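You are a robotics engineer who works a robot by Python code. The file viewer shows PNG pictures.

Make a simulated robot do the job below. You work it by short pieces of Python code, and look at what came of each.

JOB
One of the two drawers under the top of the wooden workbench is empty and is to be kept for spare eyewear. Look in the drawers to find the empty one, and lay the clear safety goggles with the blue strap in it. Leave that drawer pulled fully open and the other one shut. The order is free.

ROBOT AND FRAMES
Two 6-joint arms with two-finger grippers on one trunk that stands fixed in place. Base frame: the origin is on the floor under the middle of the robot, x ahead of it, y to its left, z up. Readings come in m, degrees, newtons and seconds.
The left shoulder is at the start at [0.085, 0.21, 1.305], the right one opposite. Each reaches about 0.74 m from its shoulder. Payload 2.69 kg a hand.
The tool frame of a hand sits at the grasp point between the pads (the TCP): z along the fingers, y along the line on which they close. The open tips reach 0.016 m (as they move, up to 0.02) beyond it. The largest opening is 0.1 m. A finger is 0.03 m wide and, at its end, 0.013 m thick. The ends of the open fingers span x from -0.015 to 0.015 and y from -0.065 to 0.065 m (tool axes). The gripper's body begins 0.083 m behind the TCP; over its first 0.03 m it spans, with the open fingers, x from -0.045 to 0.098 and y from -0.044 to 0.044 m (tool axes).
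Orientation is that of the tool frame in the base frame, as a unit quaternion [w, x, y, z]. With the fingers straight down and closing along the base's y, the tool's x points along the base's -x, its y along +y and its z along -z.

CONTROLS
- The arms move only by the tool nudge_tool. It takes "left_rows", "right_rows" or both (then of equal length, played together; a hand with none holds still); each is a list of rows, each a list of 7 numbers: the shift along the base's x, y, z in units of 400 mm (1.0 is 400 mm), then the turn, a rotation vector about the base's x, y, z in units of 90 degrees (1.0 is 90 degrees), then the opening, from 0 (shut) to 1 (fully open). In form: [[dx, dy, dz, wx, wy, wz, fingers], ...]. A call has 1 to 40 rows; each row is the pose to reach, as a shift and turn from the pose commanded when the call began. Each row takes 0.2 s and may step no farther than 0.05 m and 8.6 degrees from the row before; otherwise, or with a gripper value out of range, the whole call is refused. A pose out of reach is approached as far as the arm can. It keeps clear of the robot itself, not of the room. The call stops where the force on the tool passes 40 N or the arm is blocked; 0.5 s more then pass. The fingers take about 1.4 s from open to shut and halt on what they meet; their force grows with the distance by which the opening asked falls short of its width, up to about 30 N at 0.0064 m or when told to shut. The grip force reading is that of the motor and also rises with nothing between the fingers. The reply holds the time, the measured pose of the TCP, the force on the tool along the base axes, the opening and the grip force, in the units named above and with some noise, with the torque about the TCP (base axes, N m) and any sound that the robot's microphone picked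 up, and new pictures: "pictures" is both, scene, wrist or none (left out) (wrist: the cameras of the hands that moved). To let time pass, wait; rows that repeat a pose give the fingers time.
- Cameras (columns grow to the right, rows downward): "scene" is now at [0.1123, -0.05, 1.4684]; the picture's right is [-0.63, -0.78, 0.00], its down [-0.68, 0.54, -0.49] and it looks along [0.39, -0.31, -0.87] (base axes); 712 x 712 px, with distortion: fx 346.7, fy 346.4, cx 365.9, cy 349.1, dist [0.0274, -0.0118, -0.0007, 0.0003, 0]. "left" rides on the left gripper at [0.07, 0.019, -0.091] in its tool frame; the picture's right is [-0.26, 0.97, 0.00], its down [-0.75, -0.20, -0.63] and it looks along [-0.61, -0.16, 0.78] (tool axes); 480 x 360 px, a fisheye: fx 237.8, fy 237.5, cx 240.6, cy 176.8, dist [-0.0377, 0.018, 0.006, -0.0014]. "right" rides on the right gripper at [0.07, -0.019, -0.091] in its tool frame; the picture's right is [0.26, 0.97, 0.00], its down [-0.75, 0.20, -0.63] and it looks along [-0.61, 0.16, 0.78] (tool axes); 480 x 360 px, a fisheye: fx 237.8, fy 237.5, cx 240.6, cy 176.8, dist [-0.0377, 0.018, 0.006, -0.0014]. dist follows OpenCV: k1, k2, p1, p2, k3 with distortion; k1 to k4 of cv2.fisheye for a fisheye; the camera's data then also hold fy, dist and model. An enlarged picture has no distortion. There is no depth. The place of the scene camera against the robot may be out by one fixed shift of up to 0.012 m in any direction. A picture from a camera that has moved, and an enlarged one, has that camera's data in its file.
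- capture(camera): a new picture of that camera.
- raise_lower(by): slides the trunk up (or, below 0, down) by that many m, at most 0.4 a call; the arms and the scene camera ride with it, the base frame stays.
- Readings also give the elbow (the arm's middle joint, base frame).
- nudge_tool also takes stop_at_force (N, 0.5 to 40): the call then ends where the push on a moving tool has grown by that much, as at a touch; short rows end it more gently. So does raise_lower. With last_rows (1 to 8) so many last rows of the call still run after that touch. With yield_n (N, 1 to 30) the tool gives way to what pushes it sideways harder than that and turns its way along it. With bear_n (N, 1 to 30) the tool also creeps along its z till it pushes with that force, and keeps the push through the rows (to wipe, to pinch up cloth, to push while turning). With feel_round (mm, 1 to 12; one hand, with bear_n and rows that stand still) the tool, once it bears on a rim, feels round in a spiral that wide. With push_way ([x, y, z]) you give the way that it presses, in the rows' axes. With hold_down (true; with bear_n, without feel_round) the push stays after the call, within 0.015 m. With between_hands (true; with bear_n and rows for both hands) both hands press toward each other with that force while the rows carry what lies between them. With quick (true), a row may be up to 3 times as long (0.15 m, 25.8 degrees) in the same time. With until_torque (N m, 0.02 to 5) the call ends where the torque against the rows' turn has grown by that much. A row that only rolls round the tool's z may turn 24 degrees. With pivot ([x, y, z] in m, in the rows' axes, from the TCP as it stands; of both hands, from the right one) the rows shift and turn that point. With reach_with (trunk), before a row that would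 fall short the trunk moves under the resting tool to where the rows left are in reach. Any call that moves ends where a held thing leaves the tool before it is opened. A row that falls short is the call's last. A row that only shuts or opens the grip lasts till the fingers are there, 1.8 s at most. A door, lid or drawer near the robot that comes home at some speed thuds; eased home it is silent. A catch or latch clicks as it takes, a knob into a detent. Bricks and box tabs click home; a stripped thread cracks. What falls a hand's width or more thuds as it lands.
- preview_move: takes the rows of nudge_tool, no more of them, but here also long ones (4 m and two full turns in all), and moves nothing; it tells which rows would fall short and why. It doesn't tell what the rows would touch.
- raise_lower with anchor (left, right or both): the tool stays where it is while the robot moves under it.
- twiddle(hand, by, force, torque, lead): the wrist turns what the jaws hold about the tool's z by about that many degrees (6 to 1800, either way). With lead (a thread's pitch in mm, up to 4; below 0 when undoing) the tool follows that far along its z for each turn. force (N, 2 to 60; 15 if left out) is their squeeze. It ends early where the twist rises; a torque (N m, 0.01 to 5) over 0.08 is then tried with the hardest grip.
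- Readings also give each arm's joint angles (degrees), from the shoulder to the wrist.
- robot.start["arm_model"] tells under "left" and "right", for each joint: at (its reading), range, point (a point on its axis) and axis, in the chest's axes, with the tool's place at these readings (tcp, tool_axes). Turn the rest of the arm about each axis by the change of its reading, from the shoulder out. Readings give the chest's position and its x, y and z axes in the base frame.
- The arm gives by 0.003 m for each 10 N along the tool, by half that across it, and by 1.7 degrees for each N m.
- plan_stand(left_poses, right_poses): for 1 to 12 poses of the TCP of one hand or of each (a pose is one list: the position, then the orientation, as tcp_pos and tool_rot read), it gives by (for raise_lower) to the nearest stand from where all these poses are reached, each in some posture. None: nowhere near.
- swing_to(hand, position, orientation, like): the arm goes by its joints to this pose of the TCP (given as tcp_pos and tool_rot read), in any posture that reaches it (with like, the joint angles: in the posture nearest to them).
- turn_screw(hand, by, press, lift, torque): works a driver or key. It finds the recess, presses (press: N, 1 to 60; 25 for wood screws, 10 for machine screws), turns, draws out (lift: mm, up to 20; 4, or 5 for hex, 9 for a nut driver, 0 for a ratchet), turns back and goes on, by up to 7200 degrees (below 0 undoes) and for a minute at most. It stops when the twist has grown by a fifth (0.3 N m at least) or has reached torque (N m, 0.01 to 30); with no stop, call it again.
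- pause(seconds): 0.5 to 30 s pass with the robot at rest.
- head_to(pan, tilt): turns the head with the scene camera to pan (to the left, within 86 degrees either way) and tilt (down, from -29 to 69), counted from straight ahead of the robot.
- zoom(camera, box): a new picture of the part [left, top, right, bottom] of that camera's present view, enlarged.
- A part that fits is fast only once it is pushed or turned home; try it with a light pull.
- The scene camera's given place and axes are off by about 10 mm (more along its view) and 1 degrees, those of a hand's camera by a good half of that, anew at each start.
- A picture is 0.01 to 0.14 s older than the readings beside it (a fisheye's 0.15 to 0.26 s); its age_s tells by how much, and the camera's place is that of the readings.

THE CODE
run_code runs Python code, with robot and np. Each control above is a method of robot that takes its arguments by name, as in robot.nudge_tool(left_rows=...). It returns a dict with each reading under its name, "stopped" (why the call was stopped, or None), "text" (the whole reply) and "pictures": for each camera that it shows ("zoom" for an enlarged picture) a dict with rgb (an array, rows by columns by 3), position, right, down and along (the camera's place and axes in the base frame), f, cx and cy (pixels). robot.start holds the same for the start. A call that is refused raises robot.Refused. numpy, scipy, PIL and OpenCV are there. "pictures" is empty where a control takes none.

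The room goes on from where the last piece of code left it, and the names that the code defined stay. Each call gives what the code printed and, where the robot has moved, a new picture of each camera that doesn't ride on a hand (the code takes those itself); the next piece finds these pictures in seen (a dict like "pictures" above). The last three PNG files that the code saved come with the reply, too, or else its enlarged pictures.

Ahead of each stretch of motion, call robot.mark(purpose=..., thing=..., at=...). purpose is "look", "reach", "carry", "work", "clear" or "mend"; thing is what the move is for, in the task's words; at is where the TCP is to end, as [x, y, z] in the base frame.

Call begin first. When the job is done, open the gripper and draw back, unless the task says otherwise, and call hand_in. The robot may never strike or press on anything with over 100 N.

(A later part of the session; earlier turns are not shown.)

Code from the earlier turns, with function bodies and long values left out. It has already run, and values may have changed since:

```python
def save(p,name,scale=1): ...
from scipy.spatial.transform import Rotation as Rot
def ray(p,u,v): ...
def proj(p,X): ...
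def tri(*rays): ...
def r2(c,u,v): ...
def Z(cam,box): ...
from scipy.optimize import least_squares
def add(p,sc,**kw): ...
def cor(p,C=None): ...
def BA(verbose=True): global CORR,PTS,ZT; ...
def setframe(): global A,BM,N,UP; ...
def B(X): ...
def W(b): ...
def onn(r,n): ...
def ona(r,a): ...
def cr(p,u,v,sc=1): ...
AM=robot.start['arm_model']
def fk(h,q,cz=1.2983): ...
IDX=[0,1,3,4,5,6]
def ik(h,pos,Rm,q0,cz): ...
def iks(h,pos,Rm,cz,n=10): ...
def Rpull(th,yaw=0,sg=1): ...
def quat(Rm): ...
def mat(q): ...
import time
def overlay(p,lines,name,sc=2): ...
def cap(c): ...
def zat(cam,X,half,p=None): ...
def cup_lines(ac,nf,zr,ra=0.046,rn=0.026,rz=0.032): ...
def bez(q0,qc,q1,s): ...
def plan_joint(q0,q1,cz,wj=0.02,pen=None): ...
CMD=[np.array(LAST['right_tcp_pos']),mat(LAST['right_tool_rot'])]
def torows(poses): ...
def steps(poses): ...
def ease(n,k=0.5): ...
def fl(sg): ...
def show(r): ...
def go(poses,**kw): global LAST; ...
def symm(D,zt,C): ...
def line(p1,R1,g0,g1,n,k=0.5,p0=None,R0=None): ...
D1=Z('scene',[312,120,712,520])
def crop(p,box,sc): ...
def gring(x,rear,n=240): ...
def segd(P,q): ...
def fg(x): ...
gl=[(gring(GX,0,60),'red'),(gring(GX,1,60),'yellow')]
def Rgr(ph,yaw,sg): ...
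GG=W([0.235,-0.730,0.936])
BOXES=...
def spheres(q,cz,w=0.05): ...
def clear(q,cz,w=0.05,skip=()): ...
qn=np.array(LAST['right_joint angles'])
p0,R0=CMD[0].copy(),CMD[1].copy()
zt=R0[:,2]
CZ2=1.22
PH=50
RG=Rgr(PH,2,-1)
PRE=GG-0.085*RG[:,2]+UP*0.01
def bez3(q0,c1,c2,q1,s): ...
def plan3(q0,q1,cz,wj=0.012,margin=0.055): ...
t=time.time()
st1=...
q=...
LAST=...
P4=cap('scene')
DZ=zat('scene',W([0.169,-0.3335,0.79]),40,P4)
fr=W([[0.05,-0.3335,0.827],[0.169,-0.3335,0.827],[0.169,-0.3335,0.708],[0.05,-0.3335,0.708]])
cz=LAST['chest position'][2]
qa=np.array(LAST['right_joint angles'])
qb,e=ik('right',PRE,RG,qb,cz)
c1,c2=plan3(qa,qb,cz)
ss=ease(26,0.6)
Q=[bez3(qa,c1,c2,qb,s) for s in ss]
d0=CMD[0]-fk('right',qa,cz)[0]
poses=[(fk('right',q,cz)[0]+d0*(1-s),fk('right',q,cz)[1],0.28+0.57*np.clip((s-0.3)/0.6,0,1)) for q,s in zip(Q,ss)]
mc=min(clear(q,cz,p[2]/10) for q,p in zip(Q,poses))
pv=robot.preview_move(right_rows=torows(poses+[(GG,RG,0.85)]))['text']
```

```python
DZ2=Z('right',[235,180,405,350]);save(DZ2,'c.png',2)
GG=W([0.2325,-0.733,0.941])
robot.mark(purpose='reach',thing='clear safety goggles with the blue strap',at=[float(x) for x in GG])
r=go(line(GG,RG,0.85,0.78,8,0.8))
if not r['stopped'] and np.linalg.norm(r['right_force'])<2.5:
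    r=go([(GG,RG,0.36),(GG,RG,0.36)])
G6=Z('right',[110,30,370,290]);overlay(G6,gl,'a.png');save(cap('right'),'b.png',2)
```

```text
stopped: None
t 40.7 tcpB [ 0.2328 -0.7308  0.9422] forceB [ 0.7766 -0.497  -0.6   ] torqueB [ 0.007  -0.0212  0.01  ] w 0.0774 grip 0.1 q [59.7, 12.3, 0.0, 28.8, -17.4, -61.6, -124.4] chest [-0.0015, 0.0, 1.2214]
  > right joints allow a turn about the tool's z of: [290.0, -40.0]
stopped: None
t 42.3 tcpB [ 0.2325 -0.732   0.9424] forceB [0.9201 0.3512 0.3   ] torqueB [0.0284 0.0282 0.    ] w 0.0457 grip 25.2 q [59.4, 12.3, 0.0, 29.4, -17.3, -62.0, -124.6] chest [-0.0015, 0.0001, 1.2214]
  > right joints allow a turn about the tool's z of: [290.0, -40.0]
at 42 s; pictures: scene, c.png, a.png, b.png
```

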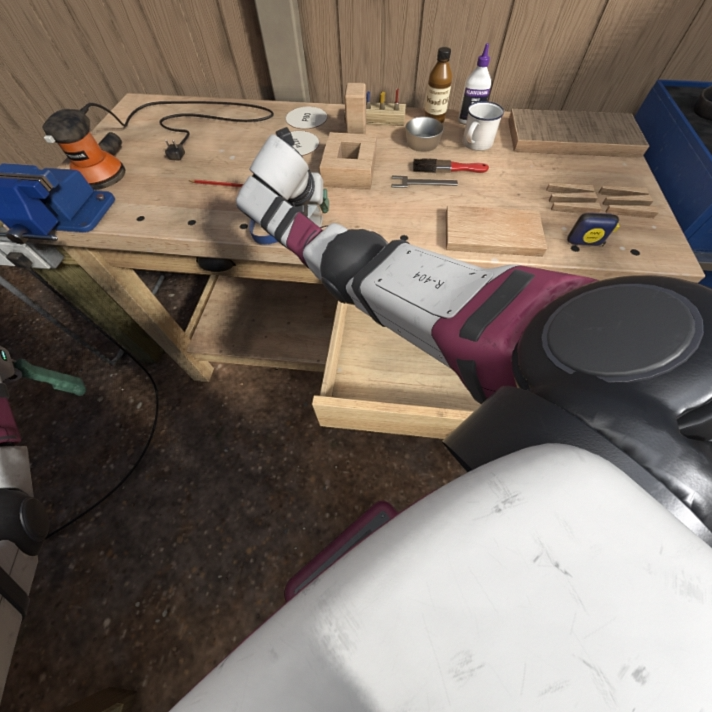

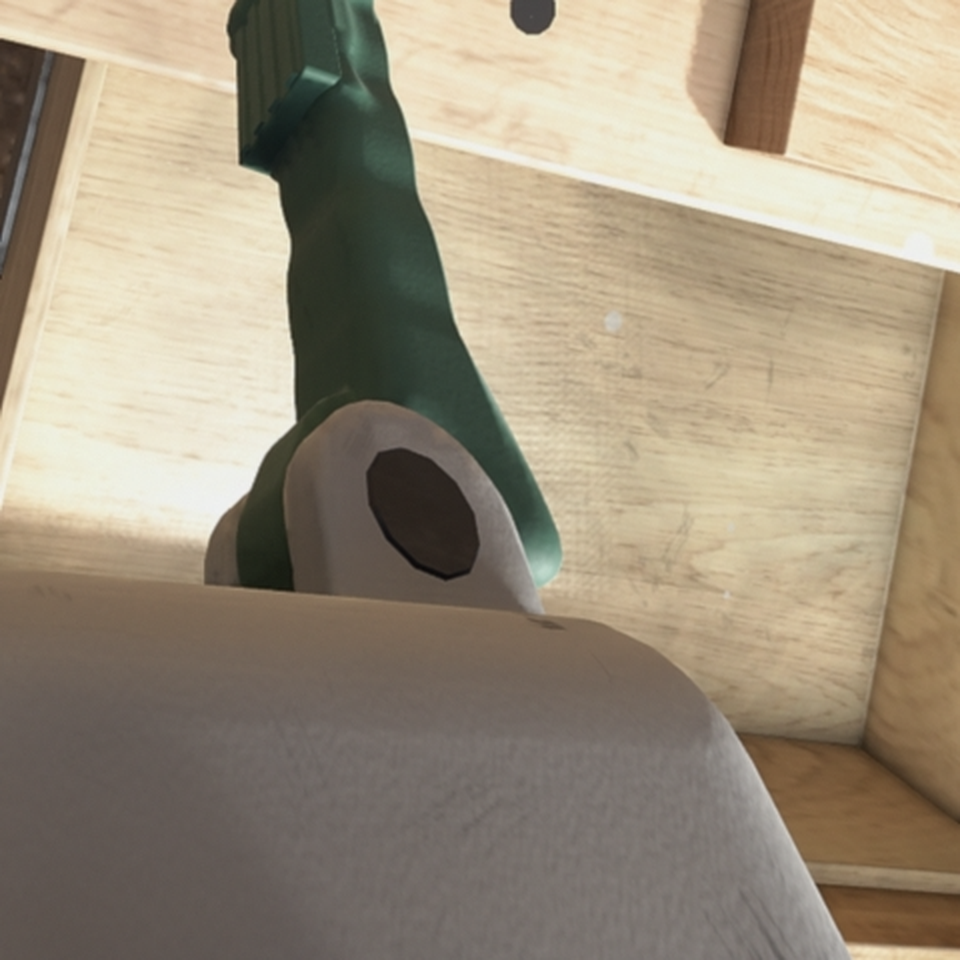

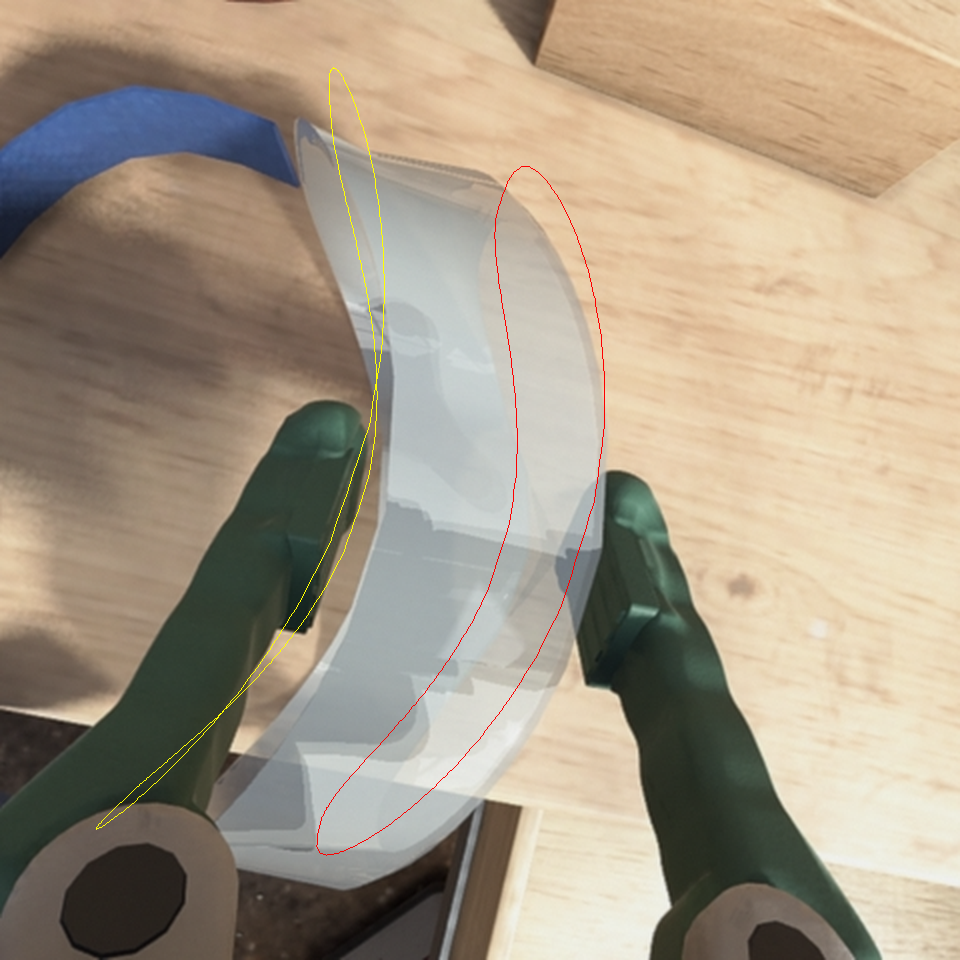

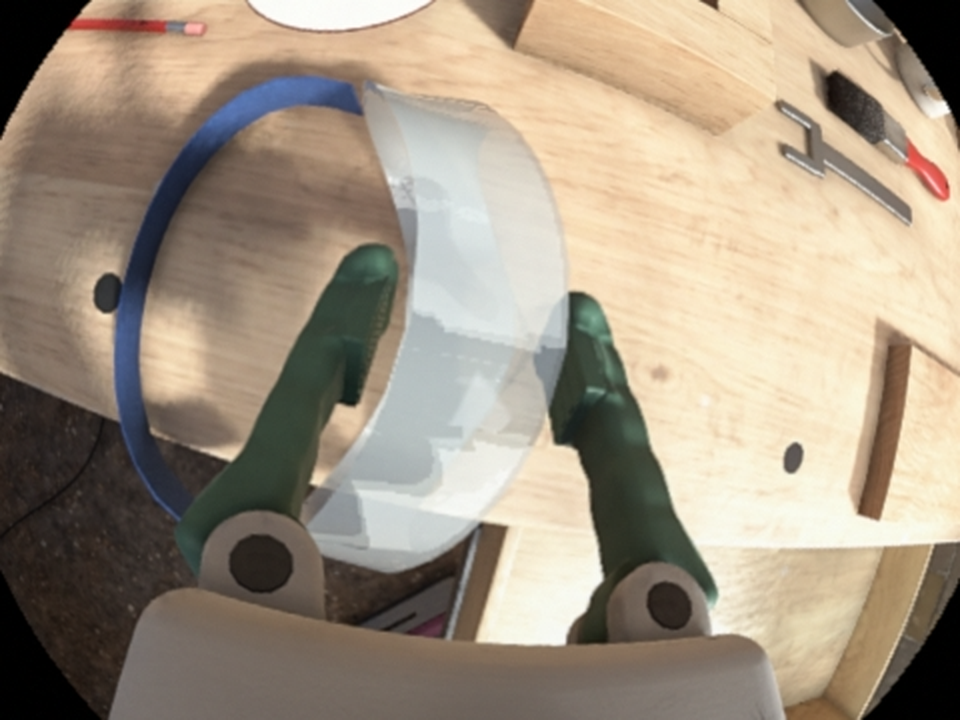

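```python
for uv in ((231,274),(386,285),(315,342)):
    X,e=tri(cr(D1,*uv),cr(DZ2,613,321,2));print(B(X),e)
from scipy.interpolate import BSpline
def spline(ctrl,n,k=0.6):
    ctrl=np.array(ctrl,float);m=len(ctrl);d=min(3,m-1);t=np.r_[[0]*d,np.linspace(0,1,m-d+1),[1]*d];P=BSpline(t,ctrl,d)(np.linspace(0,1,400))
    L=np.r_[0,np.cumsum(np.linalg.norm(np.diff(P,axis=0),axis=1))];s=ease(n,k)
    return np.array([np.interp(s*L[-1],L,P[:,i]) for i in range(3)]).T,s
cz=LAST['chest position'][2];qn=np.array(LAST['right_joint angles'])
for pa,pn,yw in ((-0.06,-0.53,2),(-0.08,-0.53,-6),(-0.10,-0.535,2)):
    Pp,ss=spline([B(GG),B(GG)+[0,0.003,0.045],[0.17,-0.70,1.0],[0.0,-0.56,0.995],[pa,pn,0.94],[pa,pn,0.795]],22)
    poses=[(W(p),Rgr(PH,2+(yw-2)*s,-1),0.36) for p,s in zip(Pp,ss)]
    ext=poses+[(W([pa,pn,0.772]),poses[-1][1],0.36)]
    q=qn;out=[]
    for p,R_,g in ext:
        q,e=ik('right',p,R_,q,cz);out.append((clear(q,cz,0.05),np.round(q),round(e,4)))
    print(pa,pn,yw,steps(poses),min(o[0] for o in out),out[-1],clear(q,cz,0.07,skip=('floor',)),robot.preview_move(right_rows=torows(ext))['text'])
print(np.round(Pp,3))
```

```text
[-0.0686 -0.575   0.7862] [0.0495, 0.0495]
[-0.2015 -0.581   0.7241] [0.0015, 0.0015]
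[-0.1692 -0.5603  0.7004] [0.0433, 0.0433]
-0.06 -0.53 2 (np.float64(0.030996233114539386), np.float64(0.0)) (0.029, 'fore', 'front') ((0.029, 'fore', 'front'), array([ -17.,   10.,    0.,  103.,  -19.,  -57., -130.]), np.float64(0.0)) (0.029, 'fore', 'front') every row is in reach
-0.08 -0.53 -6 (np.float64(0.03169826166459716), np.float64(0.4718256949661951)) (0.026, 'fore', 'front') ((0.026, 'fore', 'front'), array([ -18.,   11.,    0.,  102.,  -22.,  -60., -122.]), np.float64(0.0)) (0.026, 'fore', 'front') every row is in reach
-0.1 -0.535 2 (np.float64(0.03235153350314128), np.float64(0.0)) (0.029, 'fore', 'front') ((0.029, 'fore', 'front'), array([ -22.,   17.,    0.,  104.,  -14.,  -54., -128.]), np.float64(0.0)) (0.029, 'fore', 'front') every row is in reach
[[ 0.232 -0.732  0.953]
 [ 0.227 -0.729  0.967]
 [ 0.216 -0.722  0.981]
 [ 0.199 -0.711  0.99 ]
 [ 0.178 -0.698  0.994]
 [ 0.156 -0.684  0.996]
 [ 0.133 -0.667  0.997]
 [ 0.109 -0.649  0.997]
 [ 0.084 -0.63   0.995]
 [ 0.058 -0.612  0.993]
 [ 0.031 -0.594  0.989]
 [ 0.004 -0.577  0.982]
 [-0.023 -0.564  0.973]
 [-0.048 -0.553  0.958]
 [-0.068 -0.545  0.937]
 [-0.082 -0.54   0.913]
 [-0.09  -0.538  0.887]
 [-0.095 -0.536  0.863]
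 [-0.098 -0.536  0.842]
 [-0.099 -0.535  0.823]
 [-0.1   -0.535  0.807]
 [-0.1   -0.535  0.795]]
at 42 s; pictures: scene
```

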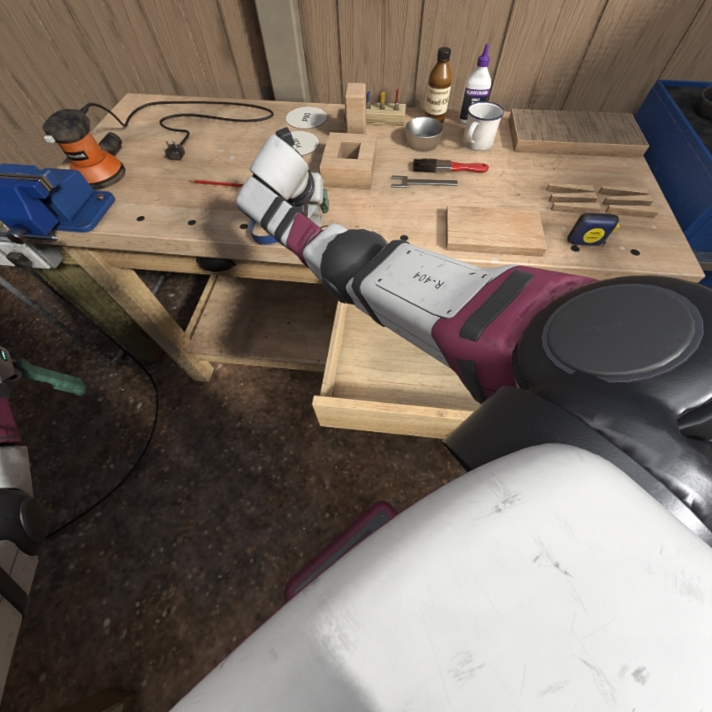

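```python
pa,pn=-0.07,-0.53
Pp,ss=spline([B(GG),B(GG)+[0,0.003,0.05],[0.17,-0.70,1.005],[0.0,-0.55,1.0],[pa,pn,0.94],[pa,pn,0.815]],22,0.8)
poses=[(W(p),RG,0.36) for p in Pp]
robot.mark(purpose='carry',thing='clear safety goggles with the blue strap',at=[float(x) for x in W([pa,pn,0.784])])
r=go(poses)
P6=cap('right');sh=np.array(r['right_tcp_pos'])-W([0.2325,-0.732,0.9424])
overlay(P6,[(l+sh,c) for l,c in gl],'a.png');save(Z('scene',[290,220,540,470]),'b.png')
```

```text
stopped: None
t 47.1 tcpB [-0.0708 -0.5289  0.8156] forceB [ 0.6373  0.3519 -2.    ] torqueB [-0.0282  0.0142  0.    ] w 0.0457 grip 24.7 q [-19.3, 13.6, 0.0, 115.1, -14.6, -67.3, -132.5] chest [-0.0014, -0.0002, 1.2214]
  > right joints allow a turn about the tool's z of: [300.0, -40.0]
at 47 s; pictures: scene, a.png, b.png
```

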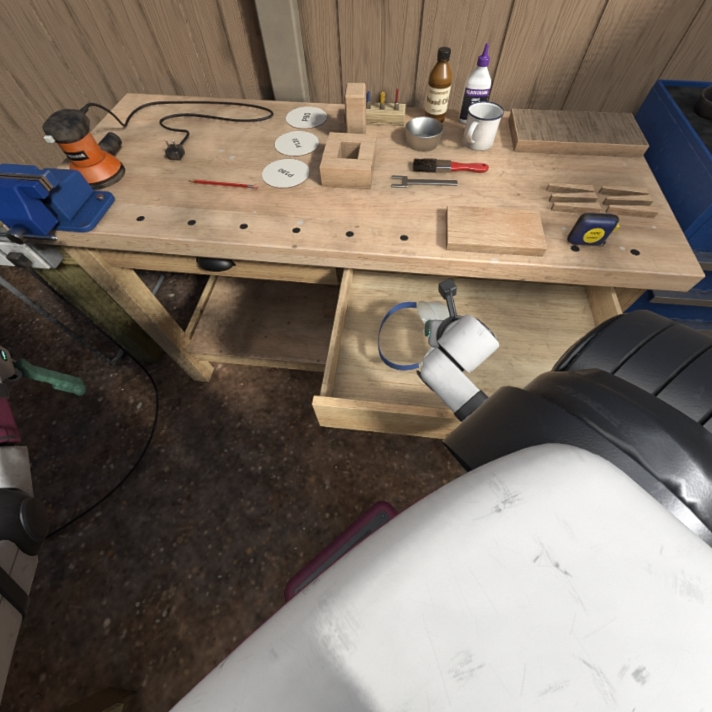

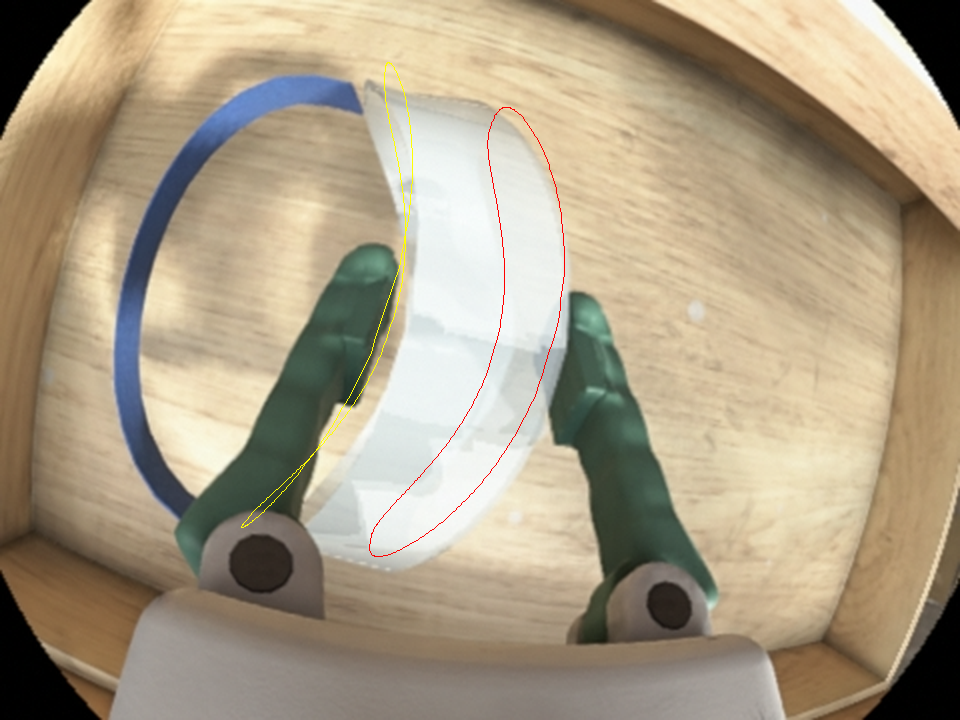

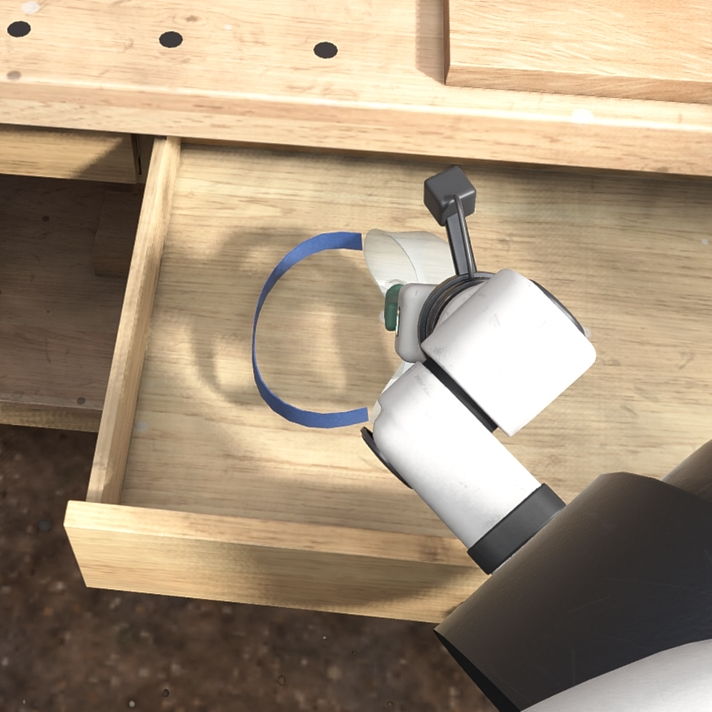

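```python
r=go(line(W([pa,pn,0.774]),RG,0.36,0.36,10,0.0),stop_at_force=3)
save(cap('right'),'a.png',2)
```

```text
stopped: stopped in row 10 (right hand): the force on the tool changed by as much as was asked; the commanded pose now lies on the row's line, as far along as the tool got
t 49.5 tcpB [-0.0698 -0.5296  0.7828] forceB [ 0.7046 -0.9917  0.2   ] torqueB [0.0425 0.0282 0.01  ] w 0.0457 grip 24.9 q [-19.1, 11.9, 0.0, 107.1, -16.9, -59.6, -130.8] chest [-0.0015, -0.0001, 1.2213]
  > right joints allow a turn about the tool's z of: [300.0, -40.0]
  > stopped in row 10 (right hand): the force on the tool changed by as much as was asked; the commanded pose now lies on the row's line, as far along as the tool got
at 50 s; pictures: scene, a.png
```

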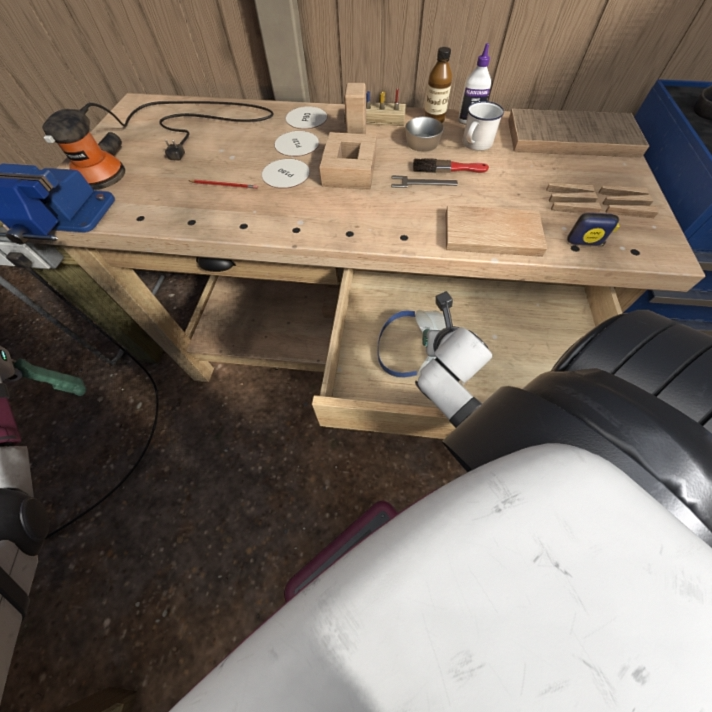

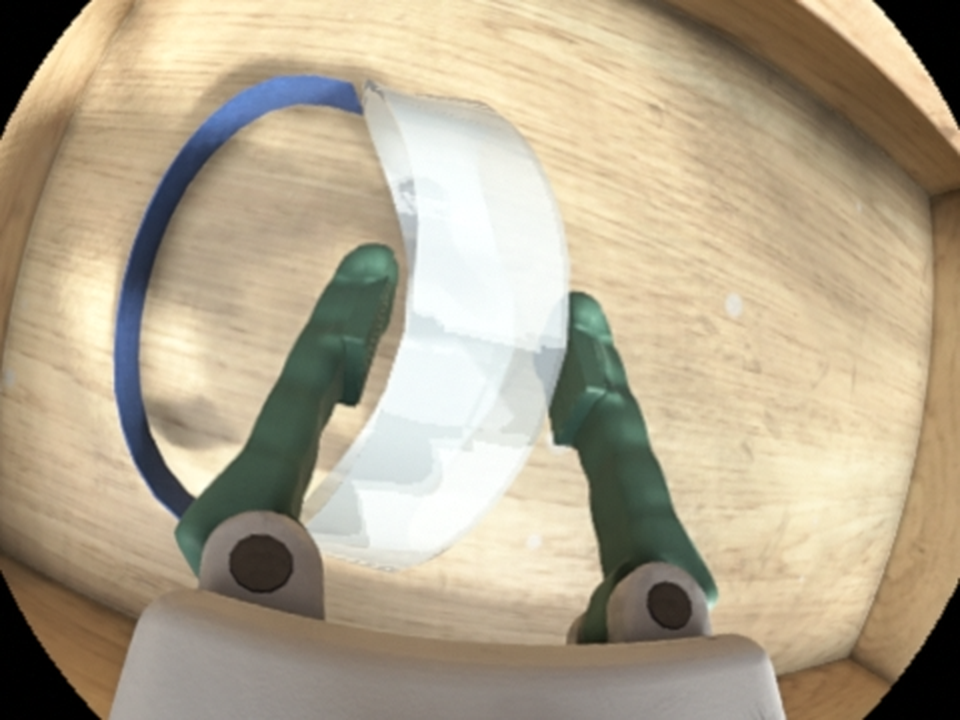

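```python
b0=B(CMD[0]);Rn=CMD[1].copy()
Pp,ss=spline([b0,b0+[0,0.008,0.06],b0+[-0.005,0.008,0.13],b0+[-0.09,-0.015,0.19]],10,0.8)
poses=[(CMD[0].copy(),Rn,0.75)]+[(W(p),Rn,min(1,0.75+0.4*s)) for p,s in zip(Pp,ss)]
q=np.array(LAST['right_joint angles']);out=[]
for p,R_,g in poses:
    q,e=ik('right',p,R_,q,cz);out.append(clear(q,cz,g/10))
pv=robot.preview_move(right_rows=torows(poses))['text'];print(min(out),q,pv,steps(poses))
if 'every row is in reach' in pv and min(out)[0]>0.02:
    robot.mark(purpose='clear',thing='clear safety goggles with the blue strap',at=[float(x) for x in poses[-1][0]])
    r=go(poses)
    save(cap('right'),'a.png',2);save(Z('scene',[170,180,520,470]),'b.png')
    overlay(zat('scene',W([0.169,-0.3335,0.79]),40),[(fr,'red')],'c.png',1)
```

```text
(0.04, 'fore', 'front') [-54.8022  87.982    0.     138.236    1.6112 -63.2815 -66.4413] right hand would fall short: row 10, 11 (row 10: the arm can't take that pose from this posture; short by 0.014 m and 0.0 degrees; the last pose is in reach with the trunk moved by 0.05 m; with reach_with the robot looks for a place from which the rows are in reach) (np.float64(0.030743883705968644), np.float64(0.0))
at 50 s; pictures: scene
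```

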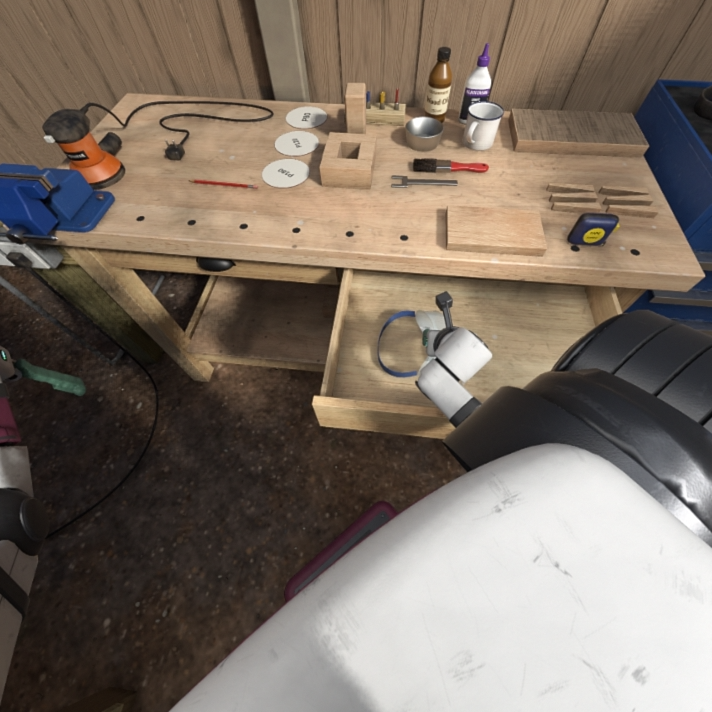

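```python
Pp,ss=spline([b0,b0+[0,0.005,0.06],b0+[0,-0.005,0.13],b0+[-0.01,-0.035,0.19]],10,0.8)
poses=[(CMD[0].copy(),Rn,0.75)]+[(W(p),Rgr(PH-18*np.clip((s-0.25)/0.75,0,1),2,-1),min(1,0.75+0.4*s)) for p,s in zip(Pp,ss)]
q=np.array(LAST['right_joint angles']);out=[]
for p,R_,g in poses:
    q,e=ik('right',p,R_,q,cz);out.append(clear(q,cz,g/10))
pv=robot.preview_move(right_rows=torows(poses))['text'];print(min(out),q,pv,steps(poses))
if 'every row is in reach' in pv and min(out)[0]>0.02:
    robot.mark(purpose='clear',thing='clear safety goggles with the blue strap',at=[float(x) for x in poses[-1][0]])
    r=go(poses)
    save(cap('right'),'a.png',2);save(Z('scene',[170,180,520,470]),'b.png')
    overlay(zat('scene',W([0.169,-0.3335,0.79]),40),[(fr,'red')],'c.png',1)
```

```text
(0.04, 'fore', 'front') [ -18.5918   28.2829    0.      135.5361  -17.9309  -78.5203 -125.7801] every row is in reach (np.float64(0.027116023646869006), np.float64(3.3216000000000006))
stopped: None
t 52.7 tcpB [-0.08   -0.5646  0.9747] forceB [ 0.353 -0.213 -0.6  ] torqueB [ 0.0354  0.0353 -0.02  ] w 0.0996 grip 0.0 q [-18.6, 28.5, 0.0, 136.1, -17.9, -79.0, -125.7] chest [-0.0016, -0.0004, 1.2214]
  > right joints allow a turn about the tool's z of: [290.0, -40.0]
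at 53 s; pictures: scene, a.png, b.png, c.png
```

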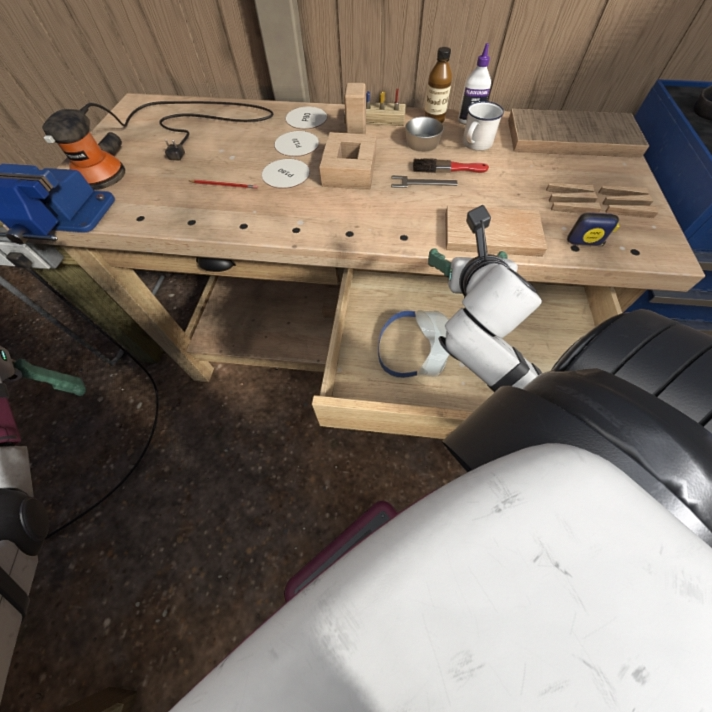

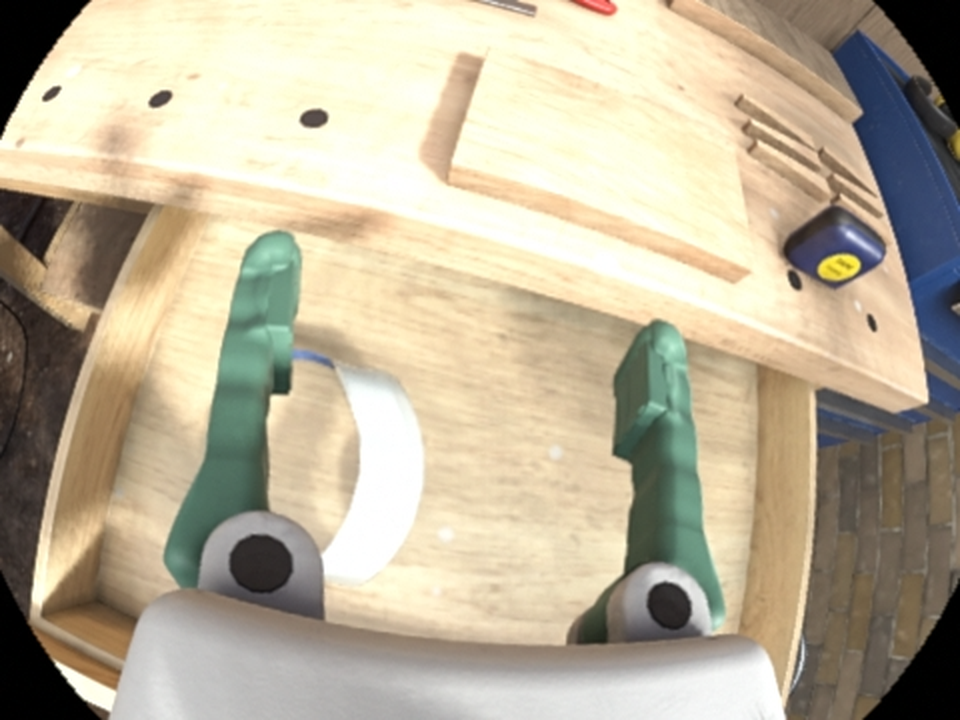

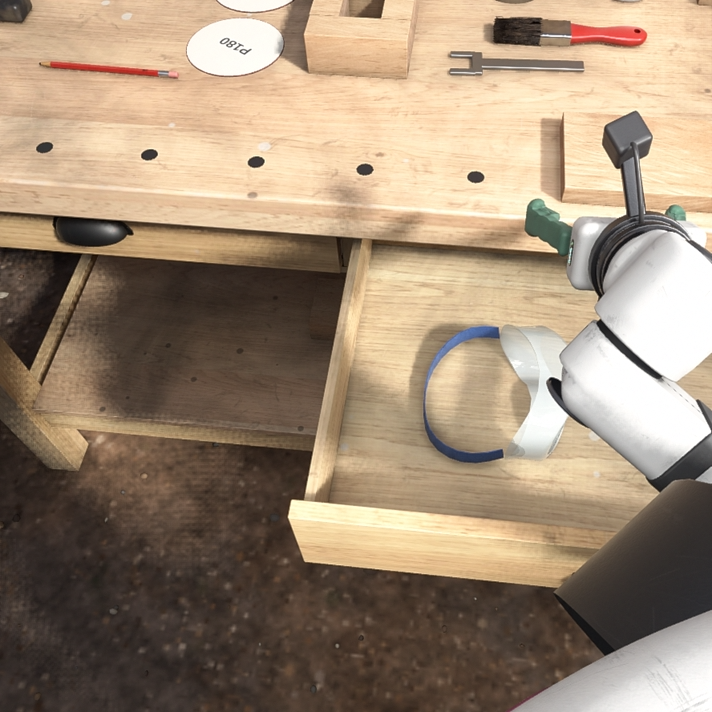

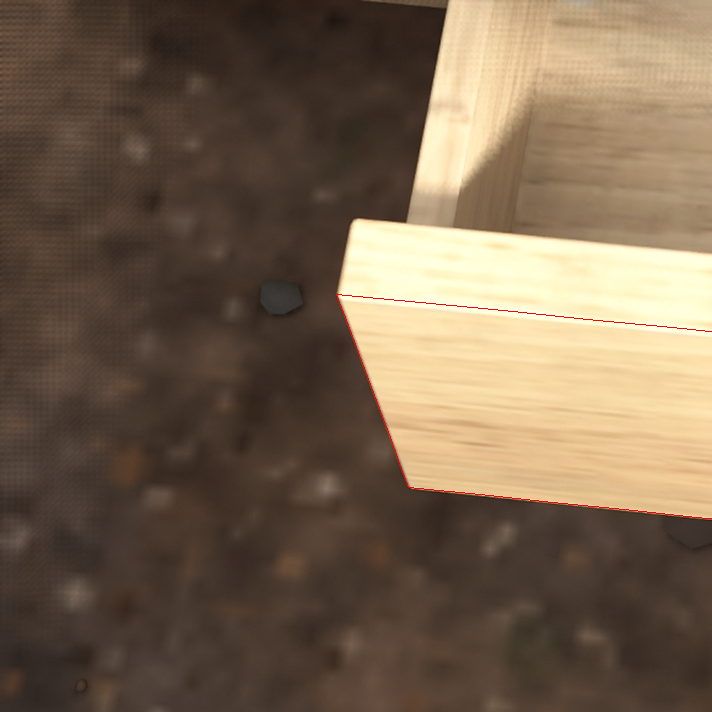

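Request:
hand_in()

```text
Handed in.
```

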